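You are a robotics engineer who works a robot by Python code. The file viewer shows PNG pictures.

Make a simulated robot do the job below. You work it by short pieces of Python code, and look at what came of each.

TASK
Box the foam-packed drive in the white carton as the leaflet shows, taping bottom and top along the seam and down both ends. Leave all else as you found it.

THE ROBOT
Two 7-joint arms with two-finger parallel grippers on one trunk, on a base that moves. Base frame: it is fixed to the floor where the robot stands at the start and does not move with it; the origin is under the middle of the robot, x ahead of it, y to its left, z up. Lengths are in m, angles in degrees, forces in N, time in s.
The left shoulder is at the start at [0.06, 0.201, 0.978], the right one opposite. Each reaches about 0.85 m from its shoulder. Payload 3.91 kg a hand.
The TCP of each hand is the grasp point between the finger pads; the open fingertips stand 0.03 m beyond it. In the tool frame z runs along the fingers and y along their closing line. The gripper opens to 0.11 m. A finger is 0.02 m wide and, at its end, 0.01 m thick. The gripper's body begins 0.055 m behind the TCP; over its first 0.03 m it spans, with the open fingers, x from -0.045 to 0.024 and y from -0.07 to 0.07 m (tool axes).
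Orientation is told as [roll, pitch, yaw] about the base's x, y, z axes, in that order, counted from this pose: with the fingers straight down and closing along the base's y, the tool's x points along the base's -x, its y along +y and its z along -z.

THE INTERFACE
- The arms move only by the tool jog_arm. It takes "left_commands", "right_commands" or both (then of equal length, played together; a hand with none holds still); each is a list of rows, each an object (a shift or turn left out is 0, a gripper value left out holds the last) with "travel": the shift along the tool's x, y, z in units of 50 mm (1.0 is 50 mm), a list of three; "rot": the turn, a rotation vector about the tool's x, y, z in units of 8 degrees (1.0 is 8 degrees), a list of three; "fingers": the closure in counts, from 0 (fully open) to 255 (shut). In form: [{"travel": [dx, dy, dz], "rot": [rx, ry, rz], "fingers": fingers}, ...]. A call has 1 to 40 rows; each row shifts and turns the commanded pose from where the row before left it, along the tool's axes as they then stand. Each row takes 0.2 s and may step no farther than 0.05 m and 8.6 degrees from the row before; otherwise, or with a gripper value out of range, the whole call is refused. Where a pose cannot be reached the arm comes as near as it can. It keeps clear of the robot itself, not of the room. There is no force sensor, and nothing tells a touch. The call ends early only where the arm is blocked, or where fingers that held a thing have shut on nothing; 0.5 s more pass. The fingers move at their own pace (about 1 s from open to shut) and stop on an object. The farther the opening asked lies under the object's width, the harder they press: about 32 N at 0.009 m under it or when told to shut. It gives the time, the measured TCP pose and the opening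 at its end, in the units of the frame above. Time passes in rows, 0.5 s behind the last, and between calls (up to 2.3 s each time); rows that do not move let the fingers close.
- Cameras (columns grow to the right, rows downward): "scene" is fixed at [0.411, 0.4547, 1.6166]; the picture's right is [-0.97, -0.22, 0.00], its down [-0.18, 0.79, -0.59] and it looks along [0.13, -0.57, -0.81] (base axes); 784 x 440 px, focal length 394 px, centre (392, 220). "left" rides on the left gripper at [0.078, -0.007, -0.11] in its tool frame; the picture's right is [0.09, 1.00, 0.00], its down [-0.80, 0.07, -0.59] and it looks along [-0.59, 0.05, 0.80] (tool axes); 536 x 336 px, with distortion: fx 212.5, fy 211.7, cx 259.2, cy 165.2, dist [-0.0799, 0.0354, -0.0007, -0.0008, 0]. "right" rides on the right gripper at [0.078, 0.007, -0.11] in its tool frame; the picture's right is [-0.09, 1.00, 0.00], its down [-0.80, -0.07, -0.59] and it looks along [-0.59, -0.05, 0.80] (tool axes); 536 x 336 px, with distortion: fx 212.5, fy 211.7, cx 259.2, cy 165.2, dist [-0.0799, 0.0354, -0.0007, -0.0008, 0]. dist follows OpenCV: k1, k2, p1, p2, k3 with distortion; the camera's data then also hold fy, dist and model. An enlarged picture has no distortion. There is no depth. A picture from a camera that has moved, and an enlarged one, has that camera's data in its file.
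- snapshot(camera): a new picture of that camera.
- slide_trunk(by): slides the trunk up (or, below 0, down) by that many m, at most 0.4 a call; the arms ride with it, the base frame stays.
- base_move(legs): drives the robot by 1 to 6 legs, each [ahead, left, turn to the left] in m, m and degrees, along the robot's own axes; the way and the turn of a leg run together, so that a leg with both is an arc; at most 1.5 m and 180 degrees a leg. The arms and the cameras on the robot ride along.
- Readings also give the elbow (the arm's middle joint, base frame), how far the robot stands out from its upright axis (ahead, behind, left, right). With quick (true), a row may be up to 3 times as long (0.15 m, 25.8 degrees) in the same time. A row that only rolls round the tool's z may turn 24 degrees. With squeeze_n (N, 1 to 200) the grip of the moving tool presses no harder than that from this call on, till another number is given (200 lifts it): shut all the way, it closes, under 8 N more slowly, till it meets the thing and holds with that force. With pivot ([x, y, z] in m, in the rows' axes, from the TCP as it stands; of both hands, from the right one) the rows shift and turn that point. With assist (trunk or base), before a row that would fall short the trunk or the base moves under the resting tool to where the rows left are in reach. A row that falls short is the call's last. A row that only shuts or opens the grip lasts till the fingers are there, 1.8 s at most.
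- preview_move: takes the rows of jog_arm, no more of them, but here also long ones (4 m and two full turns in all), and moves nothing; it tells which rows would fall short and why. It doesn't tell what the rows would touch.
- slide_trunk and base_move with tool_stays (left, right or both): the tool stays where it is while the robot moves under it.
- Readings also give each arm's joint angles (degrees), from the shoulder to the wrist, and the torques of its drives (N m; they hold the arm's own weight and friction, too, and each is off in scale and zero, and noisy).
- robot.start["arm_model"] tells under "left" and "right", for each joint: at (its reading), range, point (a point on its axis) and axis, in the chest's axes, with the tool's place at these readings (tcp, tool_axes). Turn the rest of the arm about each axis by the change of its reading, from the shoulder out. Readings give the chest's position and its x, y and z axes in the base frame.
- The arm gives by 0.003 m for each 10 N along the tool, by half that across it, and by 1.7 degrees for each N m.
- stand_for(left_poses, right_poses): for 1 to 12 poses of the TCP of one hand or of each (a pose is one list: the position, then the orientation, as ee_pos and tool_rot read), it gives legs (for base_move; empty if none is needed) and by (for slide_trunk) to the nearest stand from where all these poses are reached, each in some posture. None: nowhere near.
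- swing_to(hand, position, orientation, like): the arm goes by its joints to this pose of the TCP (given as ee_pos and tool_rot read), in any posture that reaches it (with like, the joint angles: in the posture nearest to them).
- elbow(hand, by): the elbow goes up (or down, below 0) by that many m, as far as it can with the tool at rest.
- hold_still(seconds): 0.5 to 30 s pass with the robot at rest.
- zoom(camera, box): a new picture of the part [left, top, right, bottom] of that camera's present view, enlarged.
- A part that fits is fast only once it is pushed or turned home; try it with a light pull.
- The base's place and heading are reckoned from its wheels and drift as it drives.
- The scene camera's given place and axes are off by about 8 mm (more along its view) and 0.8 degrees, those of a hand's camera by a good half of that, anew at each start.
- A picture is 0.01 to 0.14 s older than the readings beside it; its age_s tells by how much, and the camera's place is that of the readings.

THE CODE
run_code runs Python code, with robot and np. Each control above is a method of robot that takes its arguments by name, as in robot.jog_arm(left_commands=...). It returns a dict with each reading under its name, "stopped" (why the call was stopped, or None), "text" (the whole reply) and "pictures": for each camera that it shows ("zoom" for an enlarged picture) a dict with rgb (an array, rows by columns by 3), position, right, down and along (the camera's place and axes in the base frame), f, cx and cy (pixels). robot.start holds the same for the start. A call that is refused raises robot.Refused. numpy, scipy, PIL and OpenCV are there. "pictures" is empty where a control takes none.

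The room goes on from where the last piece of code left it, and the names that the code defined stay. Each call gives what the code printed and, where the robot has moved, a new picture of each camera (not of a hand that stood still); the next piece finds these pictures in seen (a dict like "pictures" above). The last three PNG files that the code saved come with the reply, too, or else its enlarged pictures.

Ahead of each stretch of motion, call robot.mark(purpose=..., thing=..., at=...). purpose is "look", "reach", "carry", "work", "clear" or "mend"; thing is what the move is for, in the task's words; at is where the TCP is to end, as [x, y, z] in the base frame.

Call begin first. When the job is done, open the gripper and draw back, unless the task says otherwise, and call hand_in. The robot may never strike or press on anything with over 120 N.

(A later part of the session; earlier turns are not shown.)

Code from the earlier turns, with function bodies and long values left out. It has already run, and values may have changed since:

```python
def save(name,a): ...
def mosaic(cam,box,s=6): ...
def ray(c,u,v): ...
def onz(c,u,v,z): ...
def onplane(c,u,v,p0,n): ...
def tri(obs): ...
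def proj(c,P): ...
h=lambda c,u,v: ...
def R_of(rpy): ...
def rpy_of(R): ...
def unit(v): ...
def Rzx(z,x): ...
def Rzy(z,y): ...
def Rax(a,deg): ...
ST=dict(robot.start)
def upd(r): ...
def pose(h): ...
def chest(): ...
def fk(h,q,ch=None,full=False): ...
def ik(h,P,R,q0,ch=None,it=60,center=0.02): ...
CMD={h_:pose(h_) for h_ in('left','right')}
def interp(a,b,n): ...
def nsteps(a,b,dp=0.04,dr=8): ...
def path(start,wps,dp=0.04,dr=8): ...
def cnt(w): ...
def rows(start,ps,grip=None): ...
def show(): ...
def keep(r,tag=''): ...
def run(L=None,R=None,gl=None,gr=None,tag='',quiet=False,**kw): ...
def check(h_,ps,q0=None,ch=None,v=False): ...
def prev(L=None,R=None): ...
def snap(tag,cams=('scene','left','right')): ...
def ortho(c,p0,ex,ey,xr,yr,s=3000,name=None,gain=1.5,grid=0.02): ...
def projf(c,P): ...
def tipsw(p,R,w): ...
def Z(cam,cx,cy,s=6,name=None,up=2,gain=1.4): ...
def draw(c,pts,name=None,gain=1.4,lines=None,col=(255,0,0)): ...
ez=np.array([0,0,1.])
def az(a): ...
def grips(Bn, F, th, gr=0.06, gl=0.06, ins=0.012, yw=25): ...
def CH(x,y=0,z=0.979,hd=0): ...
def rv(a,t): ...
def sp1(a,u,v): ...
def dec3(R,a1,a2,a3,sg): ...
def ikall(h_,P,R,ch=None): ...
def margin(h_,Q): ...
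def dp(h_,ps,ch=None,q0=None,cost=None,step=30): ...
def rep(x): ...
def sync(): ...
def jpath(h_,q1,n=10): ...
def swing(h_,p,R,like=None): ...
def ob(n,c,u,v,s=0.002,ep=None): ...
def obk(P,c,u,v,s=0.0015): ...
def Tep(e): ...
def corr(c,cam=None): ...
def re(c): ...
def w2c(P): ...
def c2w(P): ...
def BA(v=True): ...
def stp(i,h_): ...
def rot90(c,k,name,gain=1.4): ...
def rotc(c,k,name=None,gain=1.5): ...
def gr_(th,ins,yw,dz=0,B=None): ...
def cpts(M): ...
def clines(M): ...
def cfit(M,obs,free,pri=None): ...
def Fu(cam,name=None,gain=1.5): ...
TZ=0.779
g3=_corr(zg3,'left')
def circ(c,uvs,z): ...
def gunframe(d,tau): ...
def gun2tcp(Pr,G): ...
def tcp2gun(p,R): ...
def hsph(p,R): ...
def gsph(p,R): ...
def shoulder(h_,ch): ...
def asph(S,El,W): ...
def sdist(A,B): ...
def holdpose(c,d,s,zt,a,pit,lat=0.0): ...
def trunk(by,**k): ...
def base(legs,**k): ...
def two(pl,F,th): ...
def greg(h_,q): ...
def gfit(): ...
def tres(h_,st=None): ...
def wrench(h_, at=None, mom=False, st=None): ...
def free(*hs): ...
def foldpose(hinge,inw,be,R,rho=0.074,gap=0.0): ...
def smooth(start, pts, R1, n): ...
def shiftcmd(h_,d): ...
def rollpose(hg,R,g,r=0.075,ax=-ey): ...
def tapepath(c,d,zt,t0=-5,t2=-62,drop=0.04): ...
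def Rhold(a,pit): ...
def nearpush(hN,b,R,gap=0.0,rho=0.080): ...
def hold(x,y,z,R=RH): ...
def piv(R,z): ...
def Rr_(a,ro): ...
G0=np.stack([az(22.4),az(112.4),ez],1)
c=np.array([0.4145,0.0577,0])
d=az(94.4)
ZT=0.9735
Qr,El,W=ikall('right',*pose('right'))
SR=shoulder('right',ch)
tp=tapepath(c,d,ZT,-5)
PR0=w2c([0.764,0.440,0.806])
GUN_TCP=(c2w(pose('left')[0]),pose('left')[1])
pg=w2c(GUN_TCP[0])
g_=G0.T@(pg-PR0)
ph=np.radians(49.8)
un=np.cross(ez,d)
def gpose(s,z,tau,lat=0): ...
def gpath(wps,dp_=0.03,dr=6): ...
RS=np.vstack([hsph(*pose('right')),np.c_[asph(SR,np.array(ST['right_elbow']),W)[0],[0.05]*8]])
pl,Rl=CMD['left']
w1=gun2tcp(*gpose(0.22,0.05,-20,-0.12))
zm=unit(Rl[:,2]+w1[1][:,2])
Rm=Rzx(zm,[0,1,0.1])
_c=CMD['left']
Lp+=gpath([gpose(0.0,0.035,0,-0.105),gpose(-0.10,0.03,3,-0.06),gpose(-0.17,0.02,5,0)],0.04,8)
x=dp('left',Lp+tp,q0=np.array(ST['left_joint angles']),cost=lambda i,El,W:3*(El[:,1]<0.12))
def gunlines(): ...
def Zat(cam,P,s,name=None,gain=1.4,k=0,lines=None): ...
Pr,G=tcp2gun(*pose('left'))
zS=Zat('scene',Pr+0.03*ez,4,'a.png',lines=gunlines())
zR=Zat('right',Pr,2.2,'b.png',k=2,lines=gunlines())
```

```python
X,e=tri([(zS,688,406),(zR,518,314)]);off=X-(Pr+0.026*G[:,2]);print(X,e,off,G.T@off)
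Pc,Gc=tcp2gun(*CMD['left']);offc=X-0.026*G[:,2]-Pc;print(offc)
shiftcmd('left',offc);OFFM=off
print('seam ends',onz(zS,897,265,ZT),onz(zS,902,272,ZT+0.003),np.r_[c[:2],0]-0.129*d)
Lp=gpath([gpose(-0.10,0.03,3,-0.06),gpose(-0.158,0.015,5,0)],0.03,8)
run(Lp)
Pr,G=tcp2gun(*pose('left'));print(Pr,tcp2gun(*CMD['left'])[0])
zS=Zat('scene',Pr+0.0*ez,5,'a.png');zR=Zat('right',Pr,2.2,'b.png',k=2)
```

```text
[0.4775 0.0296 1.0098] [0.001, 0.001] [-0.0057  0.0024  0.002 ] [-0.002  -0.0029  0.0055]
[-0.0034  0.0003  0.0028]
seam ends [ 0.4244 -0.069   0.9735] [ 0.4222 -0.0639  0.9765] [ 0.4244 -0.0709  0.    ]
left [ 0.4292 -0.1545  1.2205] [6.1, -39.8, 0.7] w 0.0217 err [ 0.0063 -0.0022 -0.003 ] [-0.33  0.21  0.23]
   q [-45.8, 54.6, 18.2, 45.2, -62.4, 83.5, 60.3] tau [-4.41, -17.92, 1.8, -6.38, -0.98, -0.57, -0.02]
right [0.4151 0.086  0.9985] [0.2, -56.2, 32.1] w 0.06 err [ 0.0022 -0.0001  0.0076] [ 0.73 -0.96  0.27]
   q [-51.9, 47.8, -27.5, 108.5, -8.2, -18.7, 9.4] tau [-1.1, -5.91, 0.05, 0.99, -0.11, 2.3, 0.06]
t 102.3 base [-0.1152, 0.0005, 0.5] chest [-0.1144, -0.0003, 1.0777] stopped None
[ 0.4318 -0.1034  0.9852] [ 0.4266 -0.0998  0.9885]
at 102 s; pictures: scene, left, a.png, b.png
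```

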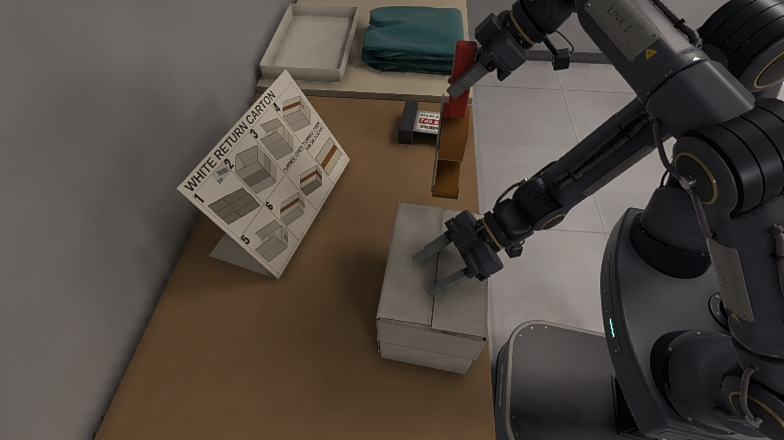

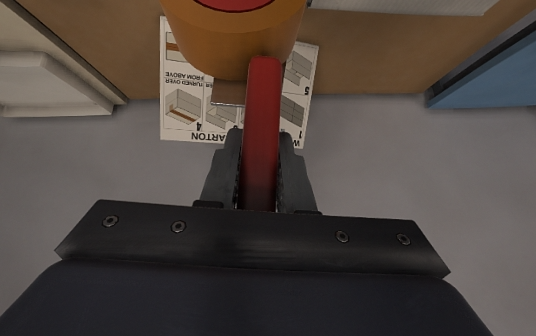

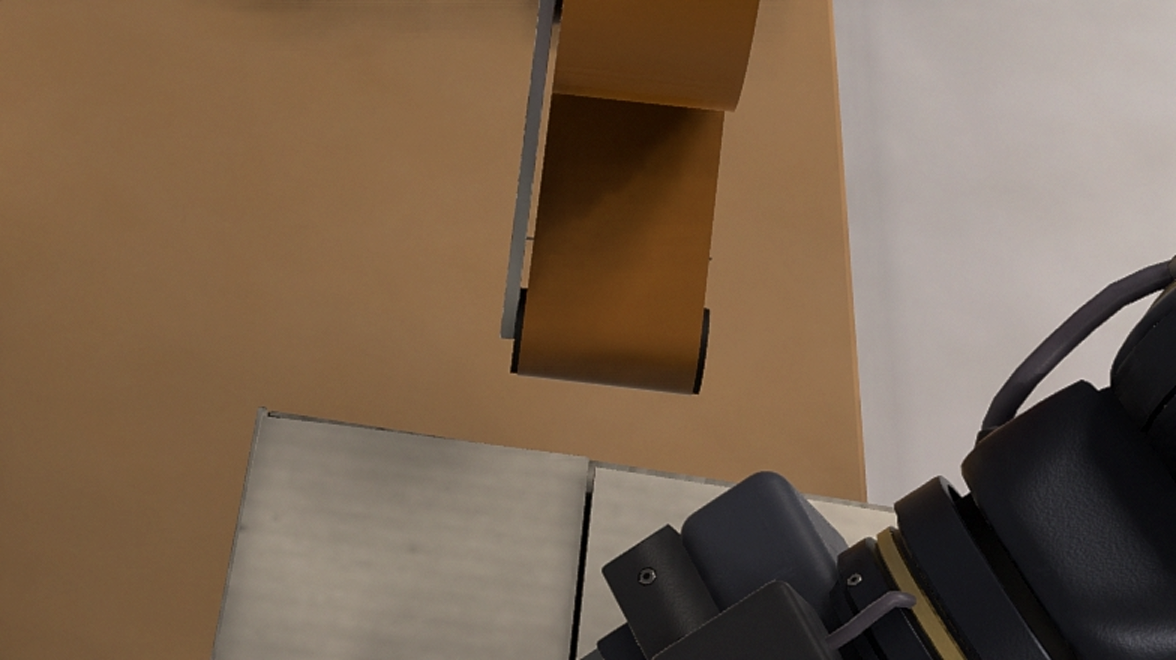

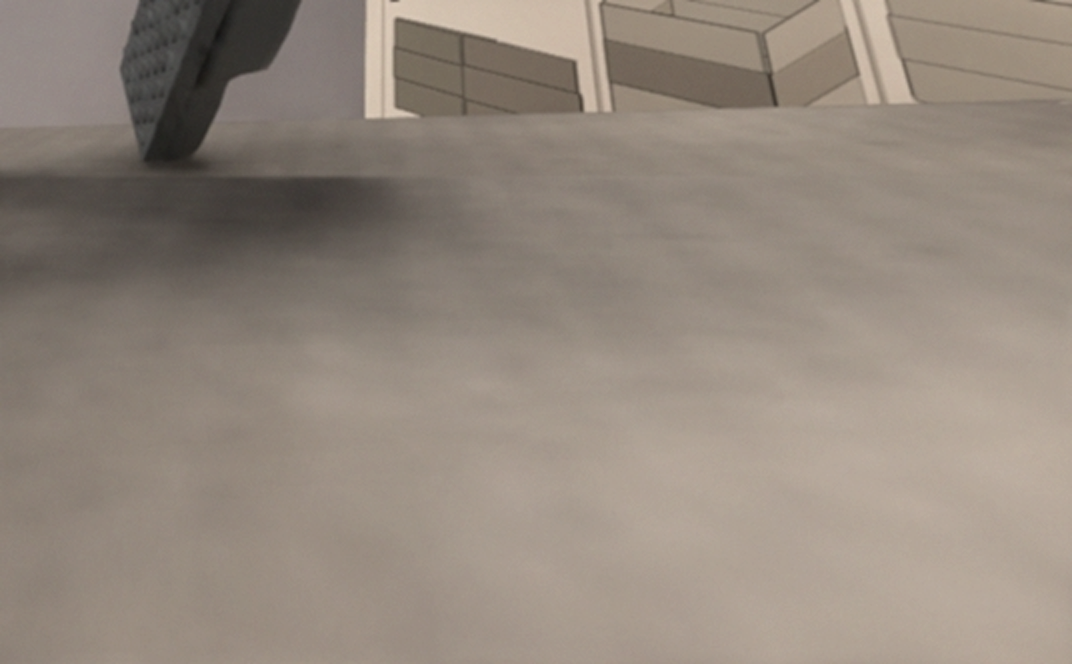

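```python
print(onz(zS,610,341,0.9885),onz(zS,590,461,0.971))
def gpose(s,z,tau,lat=0,yaw=93.3): return np.r_[c[:2],ZT+z]+s*d+lat*un,gunframe(az(yaw),tau)
def gstate():
    Pr,G=tcp2gun(*pose('left'));Pc,Gc=tcp2gun(*CMD['left']);B_=np.array([d,un,ez]);o=np.r_[c[:2],ZT]
    f=wrench('left',at=Pr)-0;print('roller s,lat,z',B_@(Pr+OFFM-o),'cmd',B_@(Pc-o),'force',(B_@f).round(1),'right force',(B_@wrench('right')).round(1),'w',ST['left_gripper_width'])
robot.mark(purpose='work',thing='tape on the bottom seam',at=list(map(float,gun2tcp(*gpose(-0.138,-0.052,5,0,92.2))[0])))
run(gpath([gpose(-0.153,-0.052,5,0,92.2)],0.02),quiet=True);gstate()
run(gpath([gpose(-0.138,-0.052,5,0,92.2)],0.005));gstate()
zS=Z('scene',440,200,4,'a.png')
```

```text
[ 0.4247 -0.0992  0.9885] [ 0.4238 -0.0703  0.971 ]
roller s,lat,z [-0.1513  0.0001 -0.0527] cmd [-0.153  0.    -0.052] force [ 0.4 -0.4 -3.8] right force [ 1.2 -2.6 14. ] w 0.0217
left [ 0.426  -0.1349  1.1558] [4.4, -40.0, -0.6] w 0.0217 err [ 0.0066 -0.0028 -0.0007] [-1.63  0.05  0.04]
   q [-41.1, 49.5, 16.9, 65.0, -63.3, 70.7, 69.7] tau [-3.03, -16.9, 1.21, -5.93, -1.59, 0.88, -0.53]
right [0.4151 0.0859 0.9985] [0.2, -56.2, 32.1] w 0.0603 err [ 0.0022 -0.0002  0.0076] [ 0.73 -0.96  0.27]
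   q [-52.0, 47.8, -27.5, 108.5, -8.2, -18.7, 9.4] tau [-1.06, -5.59, -0.24, 0.81, -0.04, 2.36, 0.07]
t 104.5 base [-0.1152, 0.0004, 0.5] chest [-0.1146, -0.0017, 1.0774] stopped None
roller s,lat,z [-0.1451 -0.0001 -0.0521] cmd [-0.138  0.    -0.052] force [-2.9  0.  -3.7] right force [ 2.1 -3.4 13.6] w 0.0217
at 105 s; pictures: scene, left, a.png
```

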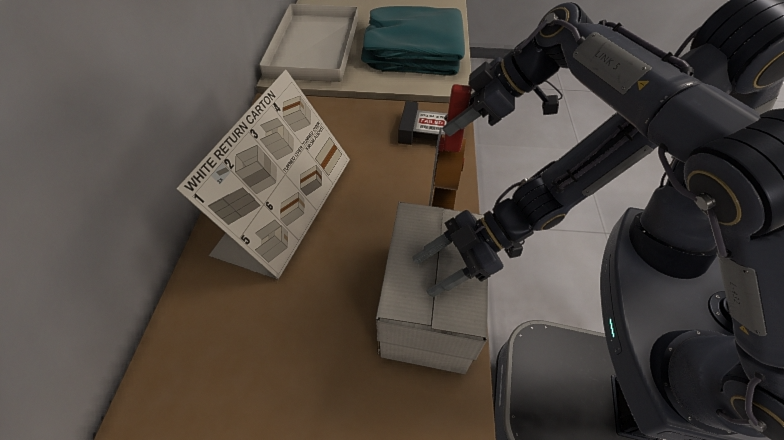

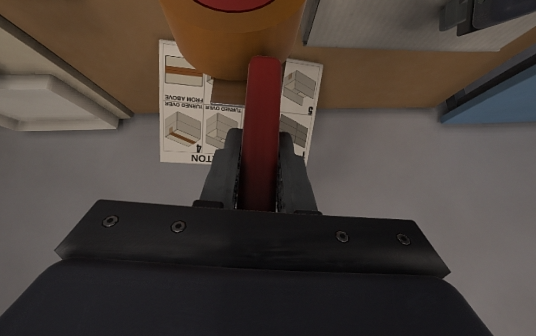

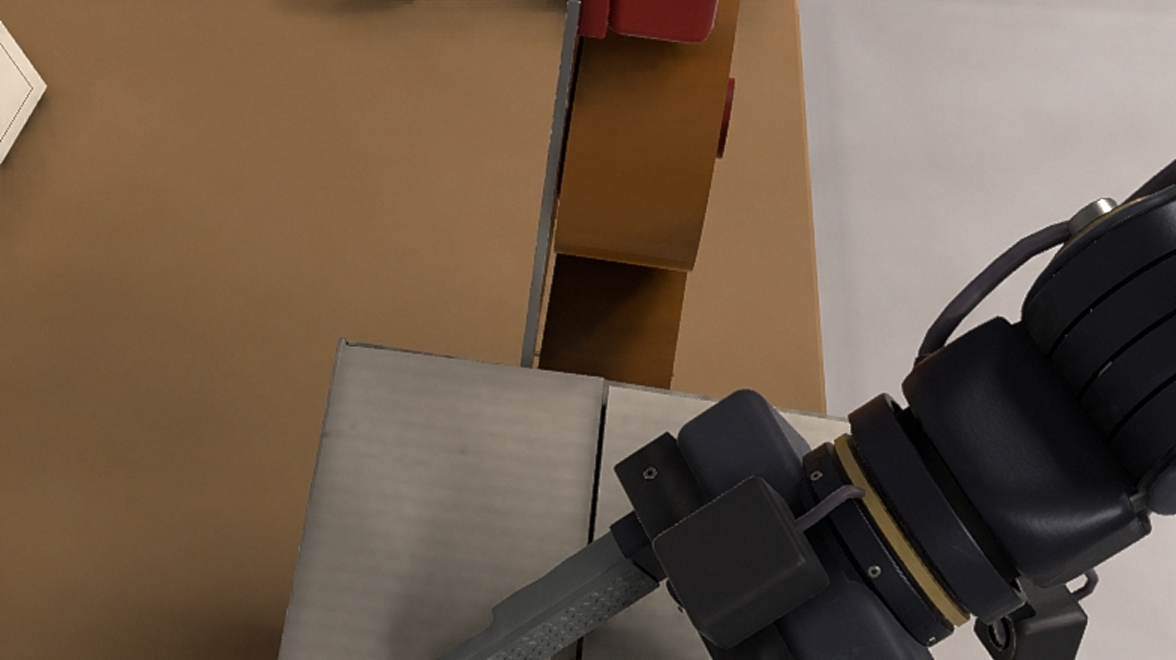

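```python
run(gpath([gpose(-0.134,-0.052,5,0,92.2)+(0.002,),gpose(-0.134,-0.008,5,0,92.2)],0.006));gstate()
zS=Z('scene',440,200,5,'a.png');zG=Z('left',300,50,2,'b.png')
```

```text
left [ 0.4242 -0.1324  1.1989] [3.9, -39.9, -0.2] w 0.0217 err [ 0.0051 -0.0043 -0.0016] [-2.02  0.15  0.12]
   q [-41.3, 48.2, 19.3, 59.4, -62.2, 75.7, 64.7] tau [-2.31, -17.24, 0.5, -6.48, -1.97, 0.97, -0.72]
right [0.4152 0.0859 0.9985] [0.2, -56.3, 32.1] w 0.0603 err [ 0.0023 -0.0002  0.0076] [ 0.79 -1.04  0.27]
   q [-52.0, 47.8, -27.5, 108.5, -8.1, -18.7, 9.4] tau [-1.12, -5.3, -0.42, 0.68, -0.05, 2.38, 0.07]
t 106.9 base [-0.1152, 0.0005, 0.5] chest [-0.1146, -0.0018, 1.0773] stopped None
roller s,lat,z [-0.144   0.0021 -0.0093] cmd [-0.134 -0.    -0.008] force [-3.9  0.4 -4.3] right force [ 1.8 -2.7 14.1] w 0.0217
at 107 s; pictures: scene, left, a.png, b.png
```

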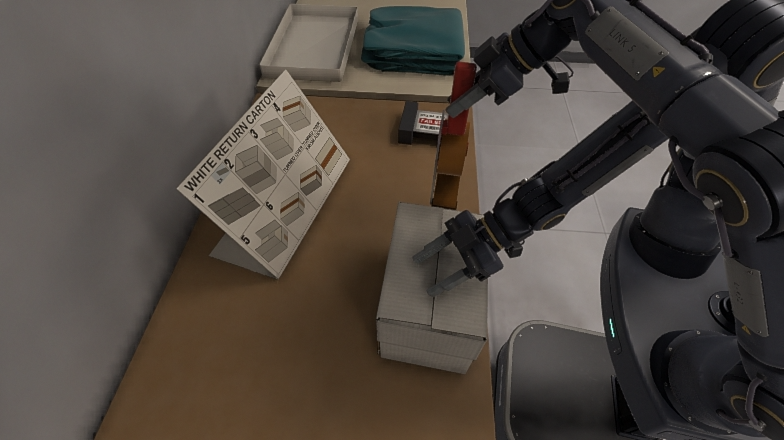

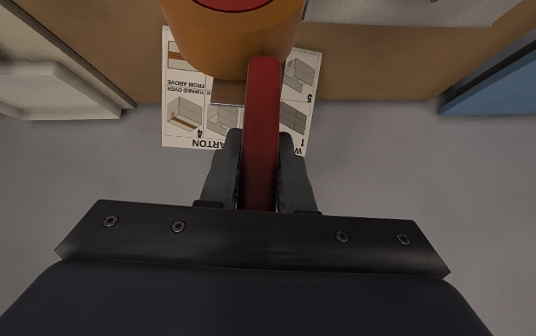

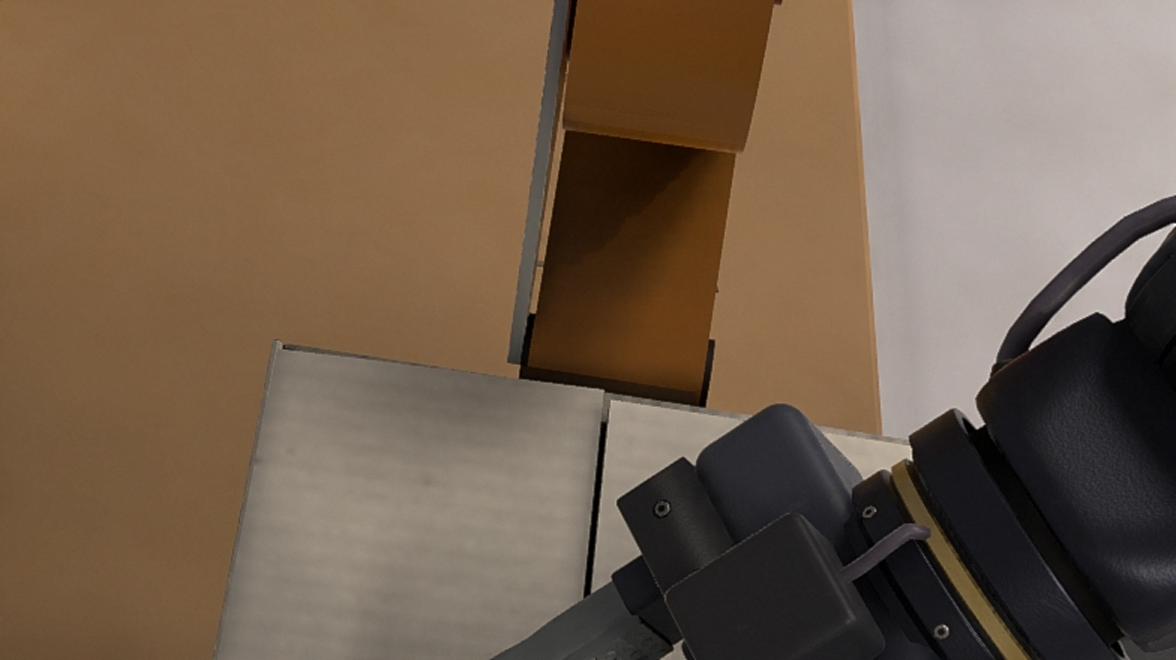

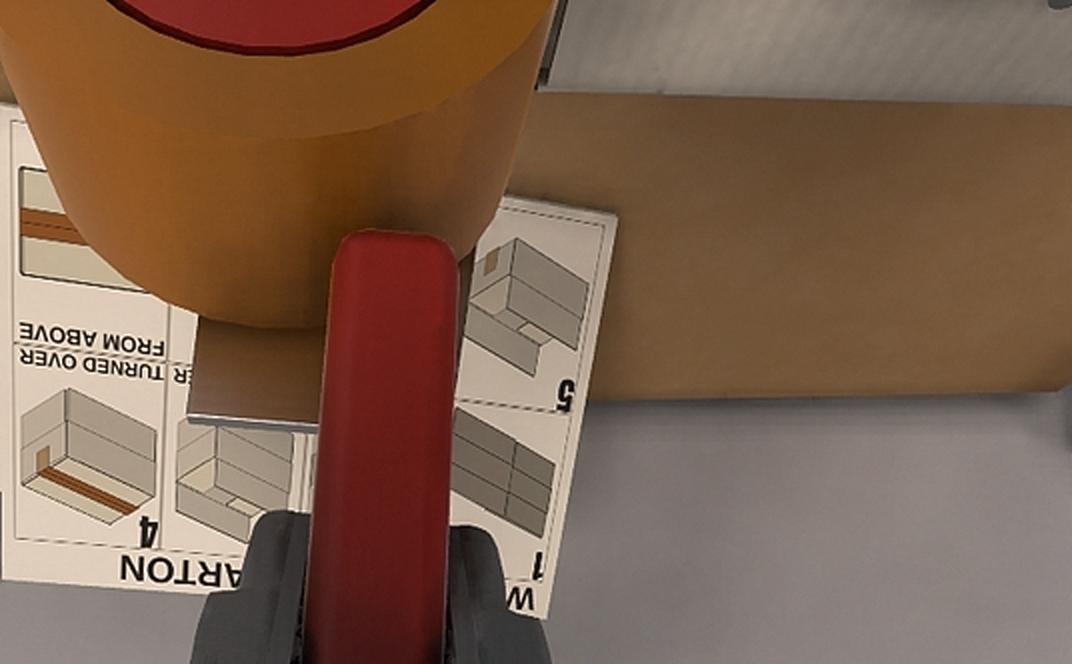

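```python
run(gpath([gpose(-0.135,-0.002,5,0,92.2),gpose(-0.136,0.004,5,0,92.2),gpose(-0.134,0.009,5,0,92.4),gpose(-0.127,0.011,5,0,92.8),gpose(-0.117,0.0095,5,0,93.3),gpose(-0.072,0.009,5,0,94)+(0.009,)],0.01));gstate()
zS=Z('scene',440,205,5,'a.png');zR=rotc(Z('right',130,140,2),2,'b.png')
```

```text
left [ 0.4202 -0.0673  1.2164] [7.4, -40.0, -0.7] w 0.0217 err [ 0.0042 -0.0008 -0.0011] [0.66 0.01 0.07]
   q [-37.8, 39.9, 17.9, 67.3, -61.2, 75.9, 62.5] tau [-2.03, -10.87, 1.43, -4.31, 0.06, -0.12, 0.19]
right [0.4142 0.0863 0.9976] [-0.1, -56.3, 32.3] w 0.06 err [0.0013 0.0002 0.0067] [ 0.64 -1.13  0.22]
   q [-51.7, 47.7, -27.3, 108.5, -8.5, -18.6, 9.4] tau [-1.25, -5.35, -0.32, -0.23, 0.04, 2.11, 0.1]
t 109.6 base [-0.1152, 0.0005, 0.5] chest [-0.1158, 0.0001, 1.0779] stopped None
roller s,lat,z [-0.0676  0.0012  0.0105] cmd [-0.072  0.     0.009] force [-0.2  0.4  5.5] right force [ 0.8 -0.5 14.3] w 0.0217
at 110 s; pictures: scene, left, a.png, b.png
```

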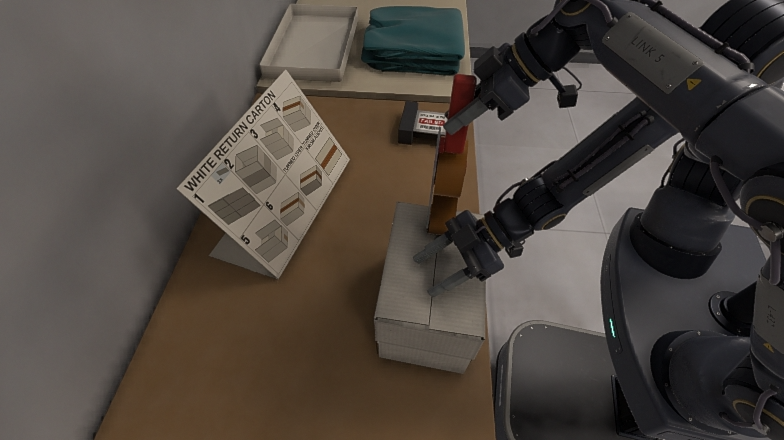

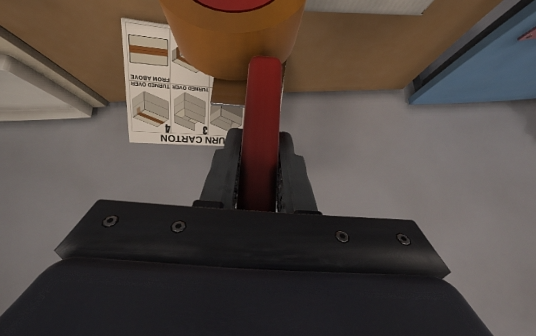

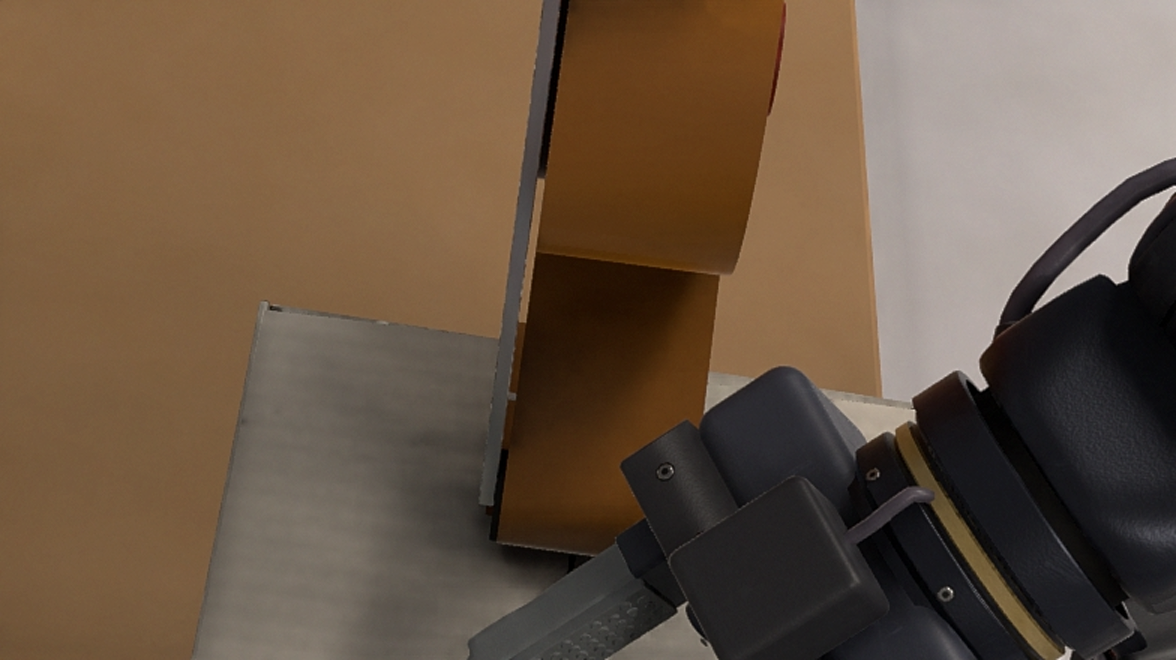

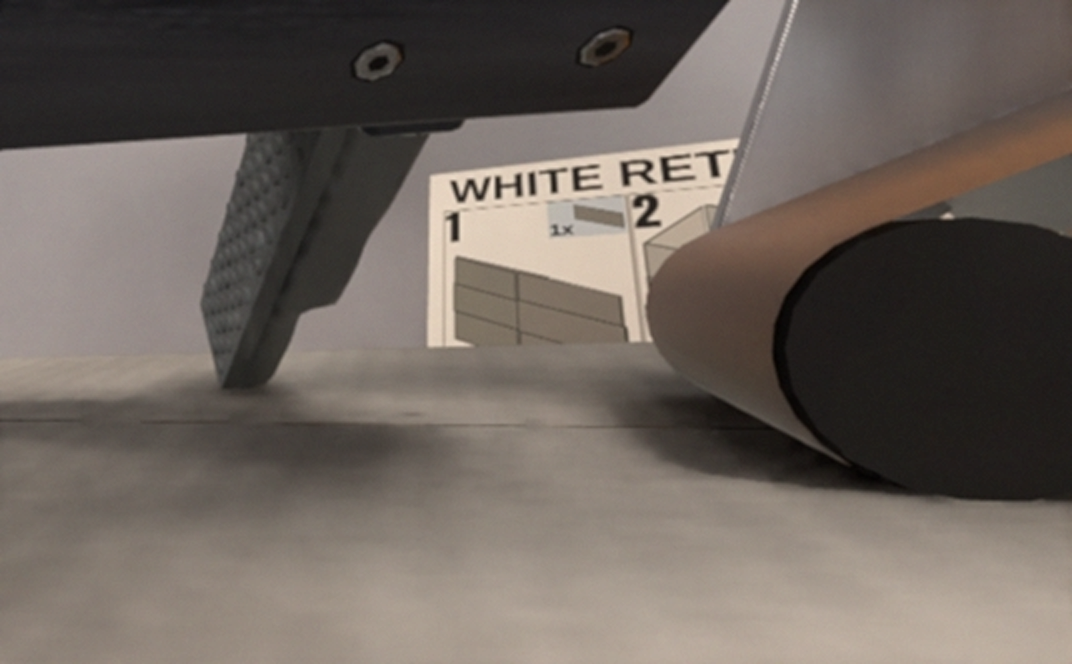

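```python
def holdc(s,lat,z,a,pit): q=np.r_[c[:2],ZT+z]+s*d+lat*un;return hold(*q,Rhold(a,pit))
pr,Rr=CMD['right']
Rp=path(CMD['right'],[(pr+0.017*ez+0.003*un,Rr,0.009),holdc(0.045,0.052,0.010,10,39)+(0.02,),holdc(0.045,0.052,-0.006,10,39)+(0.006,)])
print(prev(R=Rp),np.array([sdist(hsph(*t),np.vstack([hsph(*CMD['left']),gsph(*CMD['left'])])) for t in Rp]).round(3))
robot.mark(purpose='work',thing='hold the white carton',at=list(map(float,Rp[-1][0])))
if 'every' in prev(R=Rp): run(R=Rp);gstate()
print(ST['right_elbow'],ST['left_elbow'])
zS=Z('scene',430,275,2.6,'a.png');zR=rotc(Z('right',130,140,2),2,'b.png')
```

```text
every row is in reach [0.011 0.015 0.035 0.054 0.074 0.092 0.091 0.09  0.09 ]
left [ 0.4211 -0.0666  1.2174] [7.4, -40.2, -0.8] w 0.0217 err [ 0.0051 -0.0001 -0.0001] [ 0.66 -0.19 -0.03]
   q [-37.8, 39.9, 17.8, 67.5, -61.4, 75.7, 62.5] tau [-2.6, -10.19, 2.02, -4.85, 0.15, -0.14, 0.24]
right [0.3447 0.0954 0.9996] [0.3, -51.4, 10.0] w 0.0601 err [ 0.0023 -0.0002  0.0054] [ 0.25 -0.36  0.23]
   q [-88.8, 62.3, -55.0, 112.3, 24.6, -1.7, 20.7] tau [-0.22, -7.44, -0.4, -0.61, 0.12, 1.36, 0.14]
t 111.7 base [-0.1152, 0.0005, 0.5] chest [-0.1161, 0.0004, 1.0781] stopped None
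roller s,lat,z [-0.067  -0.0006  0.0115] cmd [-0.072  0.     0.009] force [ 0.2 -0.1  4.7] right force [-0.2 -1.3 12.2] w 0.0217
[-0.0496, 0.0239, 1.328] [0.1132, 0.1666, 1.3645]
at 112 s; pictures: scene, right, a.png, b.png
```

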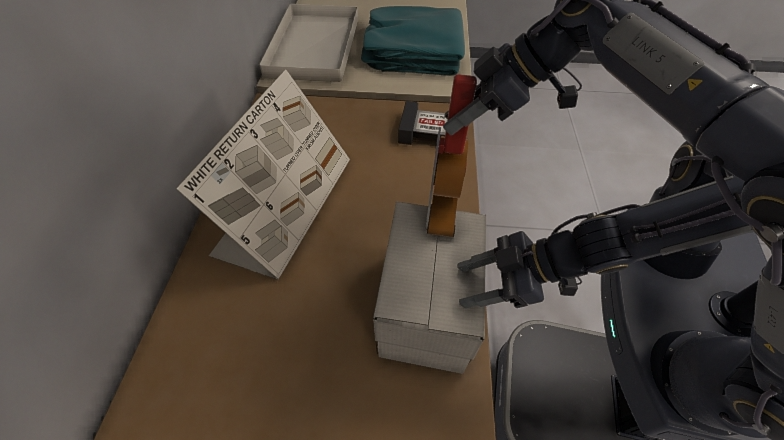

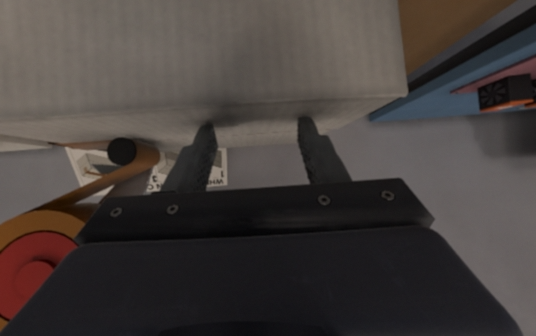

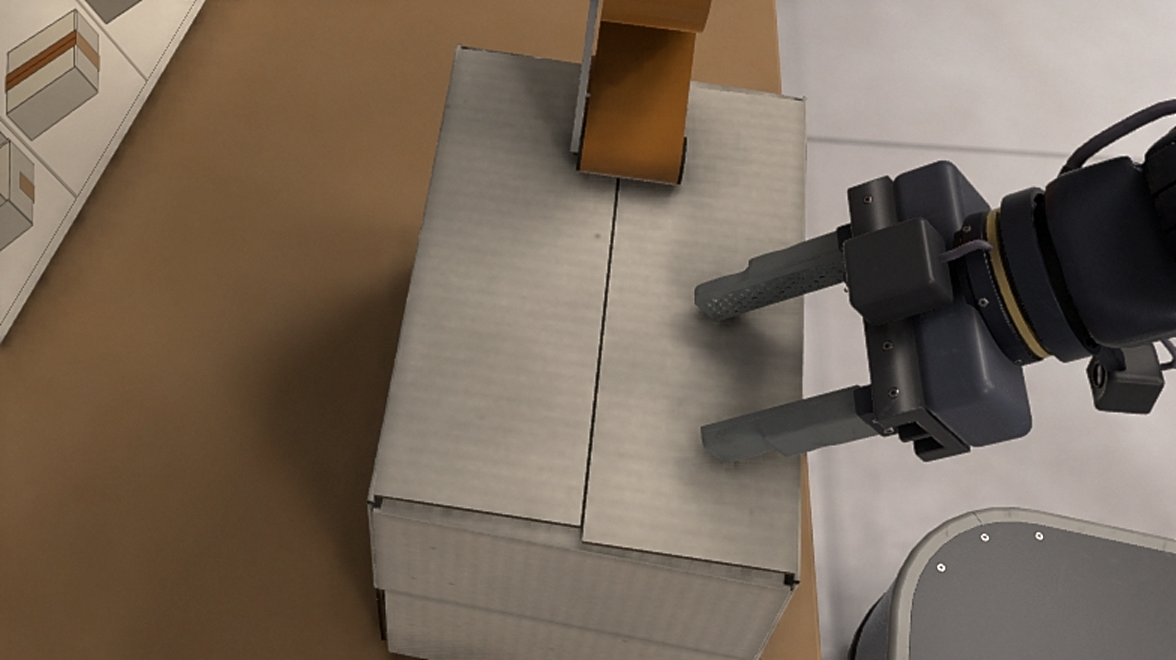

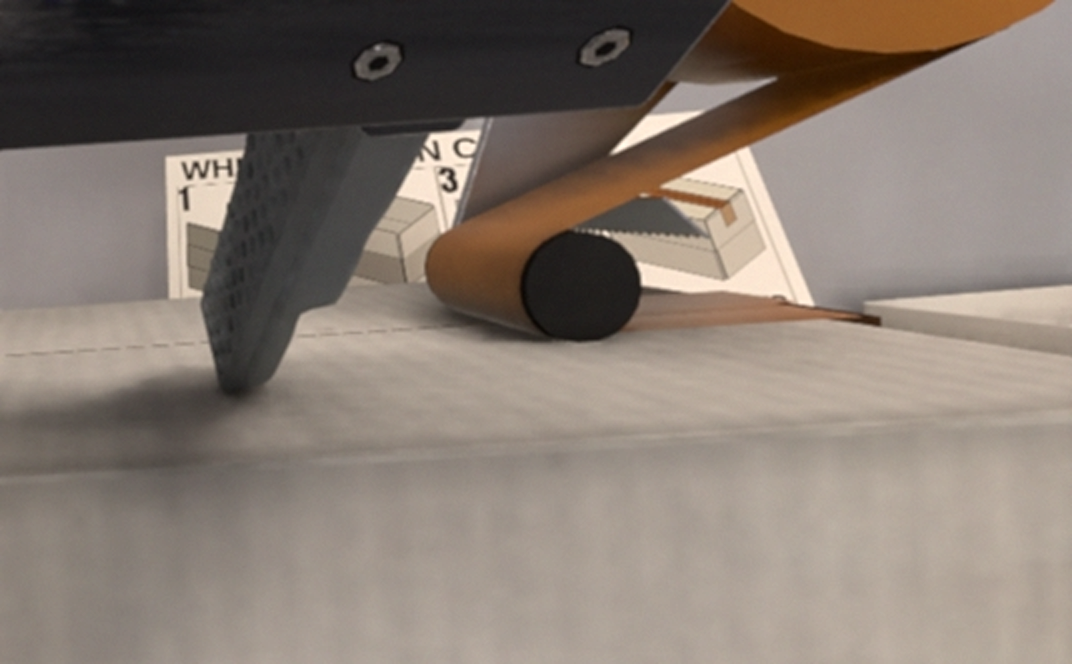

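```python
ZT=0.973
a=onz(zS,618,182,ZT);b=onz(zS,582,525,ZT);rc=onz(zS,632,154,ZT+0.012);print(a,b,rc,np.degrees(np.arctan2(*(b-a)[[1,0]])))
e1=onz(zS,374,508,ZT-0.004);e2=onz(zS,792,587,ZT-0.004);print(e1,e2,np.degrees(np.arctan2(*(e1-e2)[[1,0]])))
d=unit(b-a);un=np.cross(ez,d);c=a+d*(((e1+e2)/2-a)@d-0.132);print(c);gstate()
s0=(tcp2gun(*CMD['left'])[0]-c)@d;l0=(tcp2gun(*CMD['left'])[0]-c)@un;print((rc-c)@un,(rc-c)@d)
wp=[]
for u in np.linspace(0,1,19)[1:]:
    tau=5-72*u;wp.append(gpose(s0+(0.118-s0)*u,0.0095-0.0045*np.sin(np.radians(tau))**2,tau,l0*(1-u)+0.0*u,94.3-1.3*u))
Lp=[gun2tcp(*g) for g in wp]
ex_=[gun2tcp(*gpose(0.138,-0.06,-70,0,92.5)),gun2tcp(*gpose(0.16,-0.07,-15,0,92.5))]
print(prev(Lp+ex_),np.array([sdist(hsph(*CMD['right']),np.vstack([hsph(*t),gsph(*t)])) for t in Lp]).round(3))
if 'every' in prev(Lp): run(Lp);gstate()
zS=Z('scene',430,275,2.6,'a.png');zR=rotc(Z('right',350,140,1.6),2,'b.png')
```

```text
[0.4225 0.0026 0.973 ] [0.4081 0.1827 0.973 ] [ 0.4183 -0.0073  0.985 ] 94.56762023009759
[0.4974 0.1947 0.969 ] [0.3171 0.1871 0.969 ] 2.400550878384075
[0.4179 0.0593 0.973 ]
roller s,lat,z [-0.0684  0.0031  0.012 ] cmd [-0.0734  0.0038  0.0095] force [ 0.2 -0.1  4.7] right force [-0.2 -1.3 12.2] w 0.0217
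0.004968226120808518 -0.06645423919451501
every row is in reach [0.08  0.071 0.061 0.052 0.044 0.036 0.028 0.022 0.017 0.014 0.014 0.015 0.019 0.024 0.031 0.039 0.047 0.056]
left [0.3924 0.386  1.0989] [-73.8, -13.4, 41.3] w 0.0217 err [ 0.0024  0.0023 -0.0019] [-2.08 -0.21 -0.01]
   q [51.6, 23.3, 14.1, 91.6, 60.9, 66.1, -45.3] tau [-2.64, -12.75, 1.6, -3.77, -0.5, -0.52, -0.66]
right [0.3427 0.0949 0.9999] [0.2, -51.7, 10.1] w 0.0601 err [ 0.0003 -0.0007  0.0057] [ 0.25 -0.67  0.26]
   q [-88.8, 62.3, -54.9, 112.5, 24.6, -2.1, 20.7] tau [0.27, -7.63, -0.54, -0.26, 0.07, 1.44, 0.12]
t 115.8 base [-0.1152, 0.0005, 0.5] chest [-0.1158, 0.0025, 1.078] stopped None
roller s,lat,z [0.1186 0.0028 0.0135] cmd [0.118  0.     0.0057] force [0.5 0.4 5.3] right force [ 0.5 -1.  12.5] w 0.0217
at 116 s; pictures: scene, left, a.png, b.png
```

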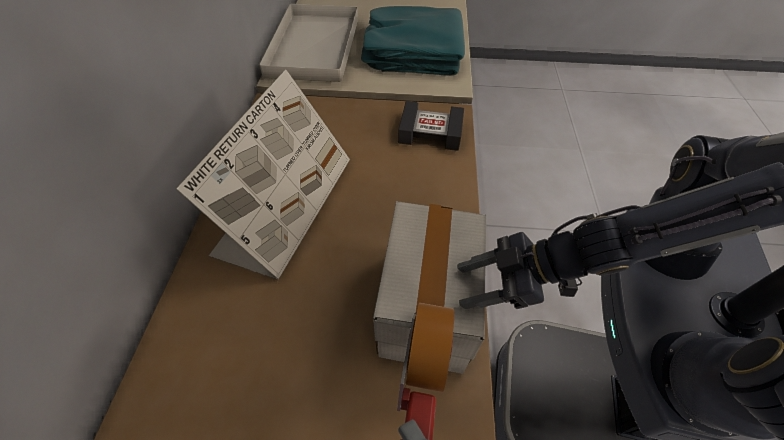

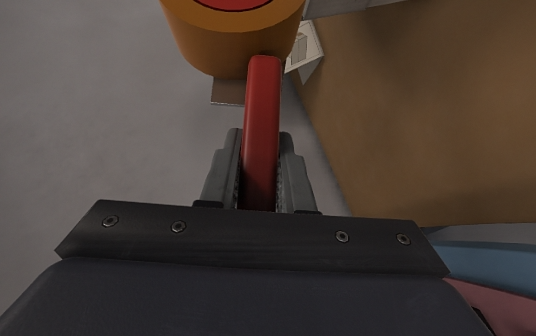

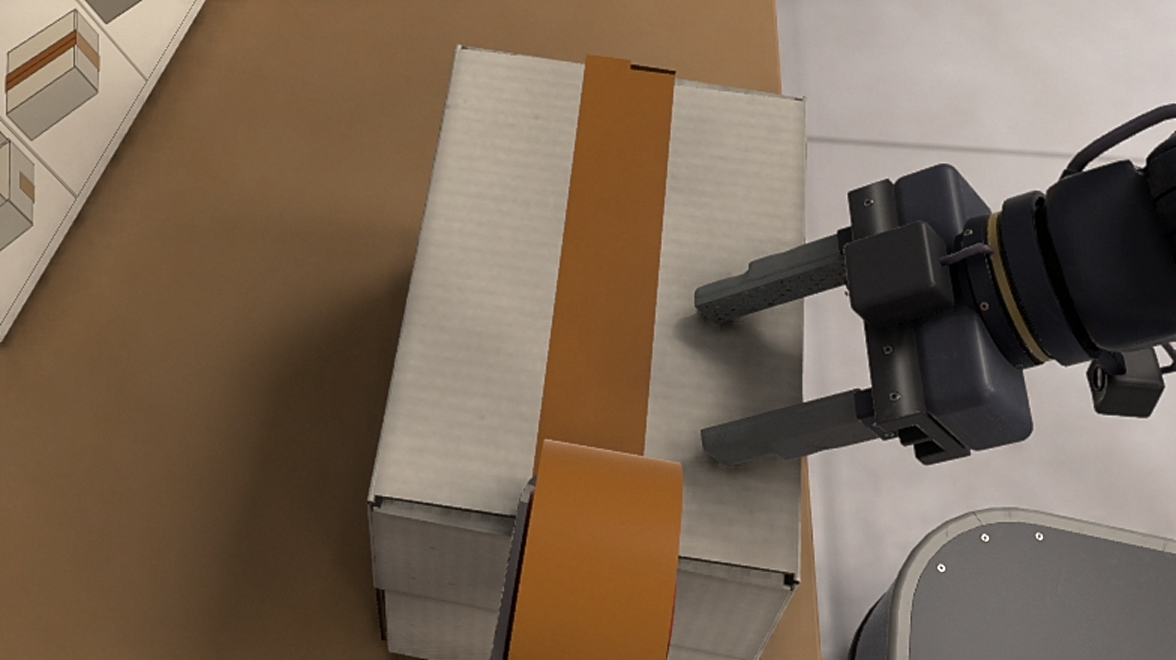

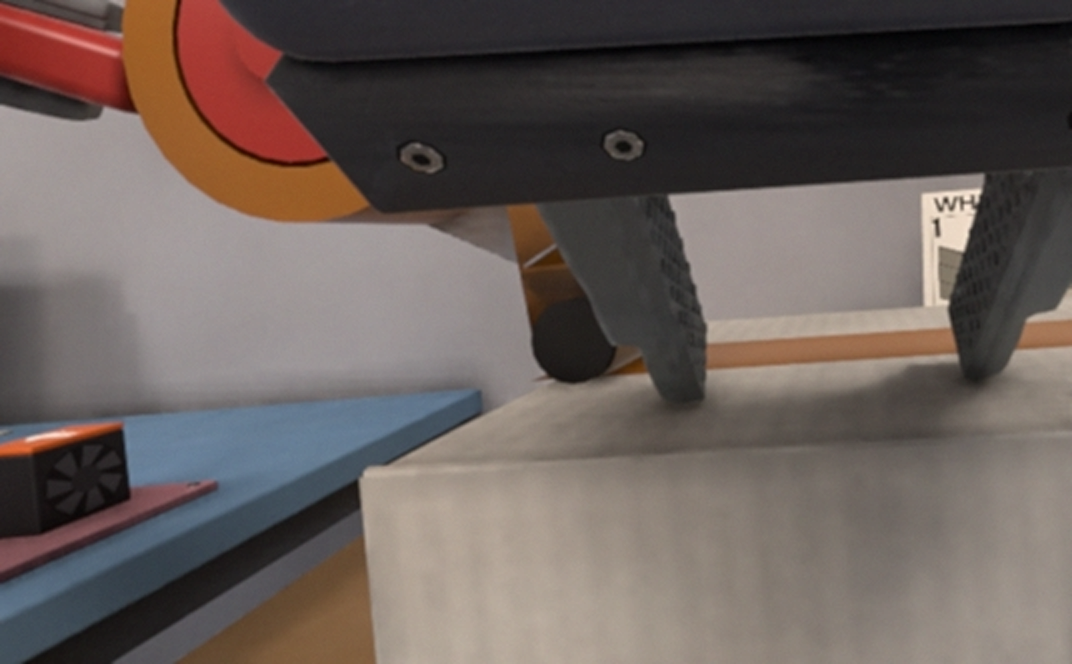

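```python
run(gpath([gpose(0.126,0.006,-68,0,92.8),gpose(0.132,0.006,-69,0,92.5),gpose(0.137,0.004,-70,0,92.4),gpose(0.139,-0.002,-70,0,92.4),gpose(0.139,-0.015,-70,0,92.4)],0.008),quiet=True);gstate()
```

```text
roller s,lat,z [ 0.1426  0.0016 -0.0183] cmd [ 0.139  0.    -0.015] force [ 2.3  0.2 -2.9] right force [ 0.7 -2.6 12.5] w 0.0217
at 119 s; pictures: scene, left
```

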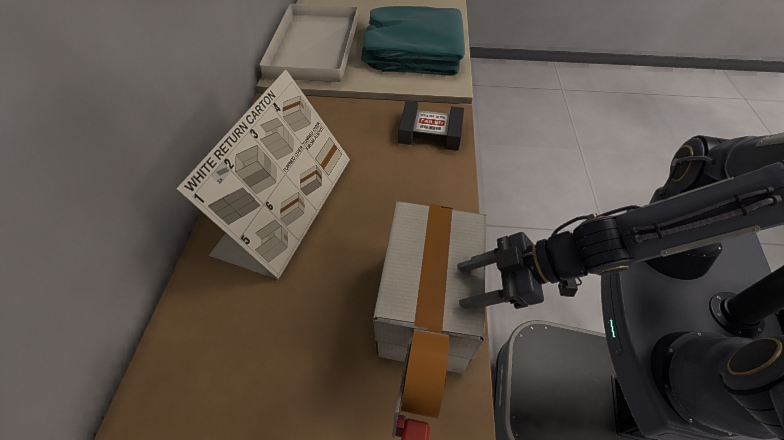

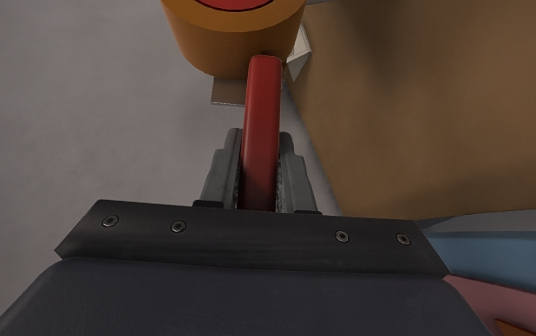

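```python
run(gpath([gpose(0.136,-0.017,-70,0,92.4),gpose(0.136,-0.031,-68,0,92.4)],0.005),quiet=True);gstate()
def bpose(sb,zb,tau,yaw=92.4):
    a_=np.radians(64.4+tau);return gpose(sb+0.0283*np.sin(a_),zb-0.0283*np.cos(a_),tau,0,yaw)
robot.mark(purpose='work',thing='cut the tape',at=list(map(float,gun2tcp(*bpose(0.129,-0.04,-22))[0])))
Lp=gpath([gpose(0.145,-0.040,-62,0,92.4),gpose(0.146,-0.064,-45,0,92.4),bpose(0.130,-0.04,-33),bpose(0.129,-0.04,-22)],0.008,5)
print(prev(Lp))
if 'every' in prev(Lp): run(Lp);gstate()
zS=Z('scene',428,335,5,'a.png');zR=rotc(Z('right',400,140,2.5),2,'b.png')
```

```text
roller s,lat,z [ 0.1417  0.0019 -0.0321] cmd [ 0.136 -0.    -0.031] force [ 5.2  0.1 -2.6] right force [ 0.4 -1.6 13.3] w 0.0217
every row is in reach
left [0.3991 0.2697 1.1463] [-27.3, -37.6, 20.2] w 0.0217 err [0.0032 0.0027 0.0012] [ 0.72 -0.63  0.58]
   q [18.4, 4.6, 13.3, 103.8, 4.3, 30.2, -6.0] tau [-4.03, -6.21, 5.33, -4.32, 1.69, 0.27, 0.51]
right [0.3425 0.0946 0.9999] [0.2, -51.7, 10.0] w 0.0603 err [ 0.0001 -0.001   0.0057] [ 0.24 -0.67  0.16]
   q [-88.9, 62.4, -55.0, 112.6, 24.7, -2.2, 20.8] tau [-0.01, -7.31, -0.49, -0.67, 0.06, 1.86, 0.1]
t 122.7 base [-0.1152, 0.0005, 0.5] chest [-0.1163, 0.0025, 1.0774] stopped None
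roller s,lat,z [ 0.1562 -0.0013 -0.0583] cmd [ 0.1481 -0.     -0.0609] force [ 4.5 -1.1  1.2] right force [ 0.4 -2.1 13.2] w 0.0217
at 123 s; pictures: scene, left, a.png, b.png
```

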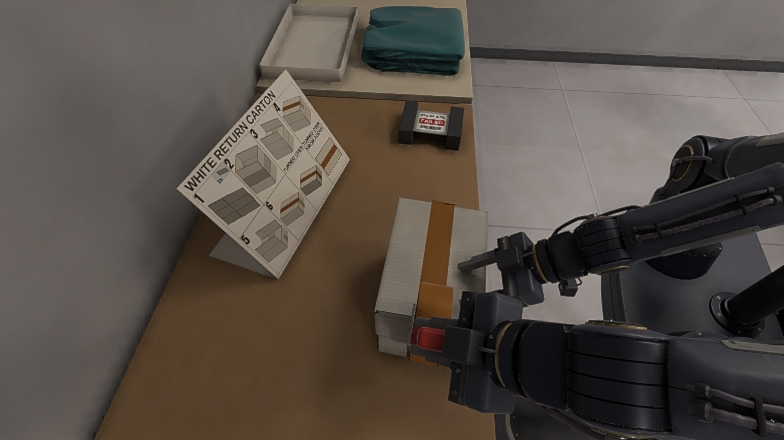

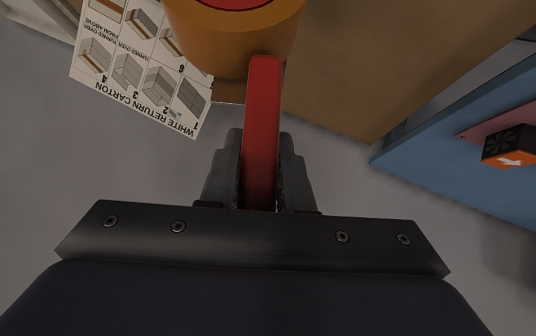

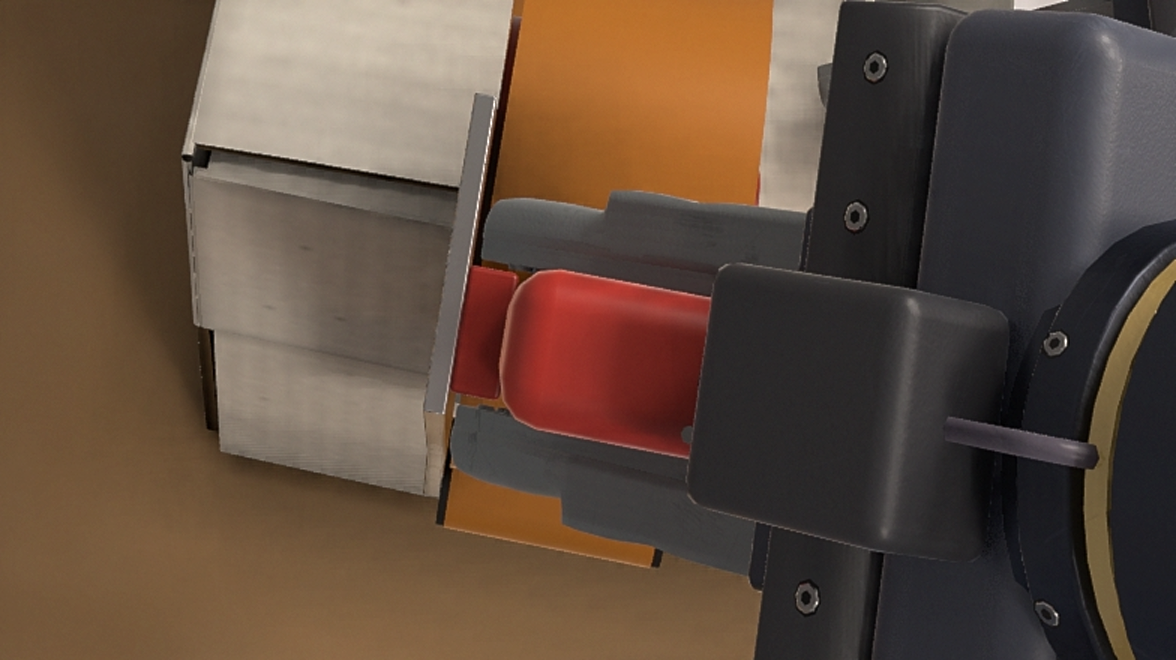

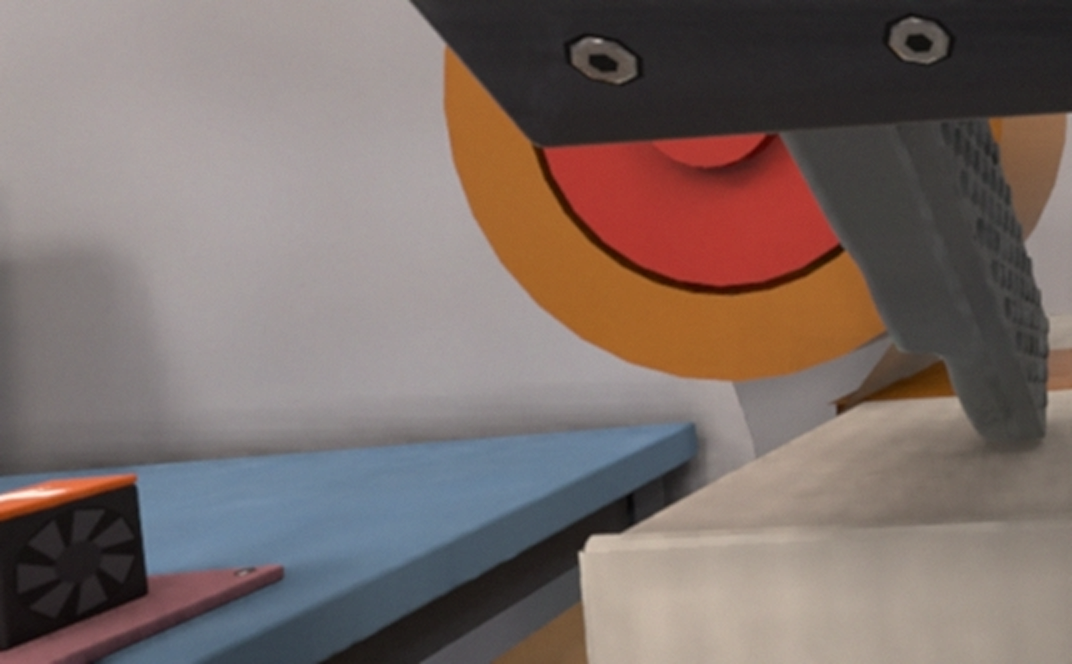

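```python
Pr,G=tcp2gun(*pose('left'));Pr=Pr+OFFM
for uv in((735,385),(745,415),(755,450),(890,340),(835,402)): print(uv,G.T@(onplane(zR,*uv,Pr-0.0265*G[:,2],G[:,2])-Pr))
for uv in((725,380),(445,100),(560,310)): print('roll',G.T@(onplane(zR,*uv,Pr+0.024*G[:,2],G[:,2])-Pr))
for uv in((400,386),(452,328),(516,237),(680,3),(874,57),(822,128),(520,388)): print('g3',G0.T@(onz(g3,*uv,0.7815)-[0.764,0.440,0.806]))
print(onz(zS,193,180,ZT-0.004),onz(zS,447,224,ZT-0.004),onz(zS,220,450,TZ))
zS=Z('scene',430,280,2.4,'a.png');zR2=rotc(Z('right',362,140,6),2,'b.png',1.8)
```

```text
(735, 385) [-0.0551  0.0058 -0.0265]
(745, 415) [-0.0476  0.0047 -0.0265]
(755, 450) [-0.039   0.0032 -0.0265]
(890, 340) [-0.0489  0.0452 -0.0265]
(835, 402) [-0.0412  0.0264 -0.0265]
roll [-0.0548  0.0366  0.024 ]
roll [-0.1247  0.0111  0.024 ]
roll [-0.08    0.0133  0.024 ]
g3 [-0.0139 -0.0017 -0.0245]
g3 [-0.0462  0.0048 -0.0245]
g3 [-0.087   0.0085 -0.0245]
g3 [-0.1655  0.0154 -0.0245]
g3 [-0.1808  0.0722 -0.0245]
g3 [-0.16    0.0731 -0.0245]
g3 [-0.0354  0.0398 -0.0245]
[0.4985 0.1854 0.969 ] [0.44   0.1821 0.969 ] [0.4968 0.183  0.779 ]
at 123 s; pictures: a.png, b.png
```

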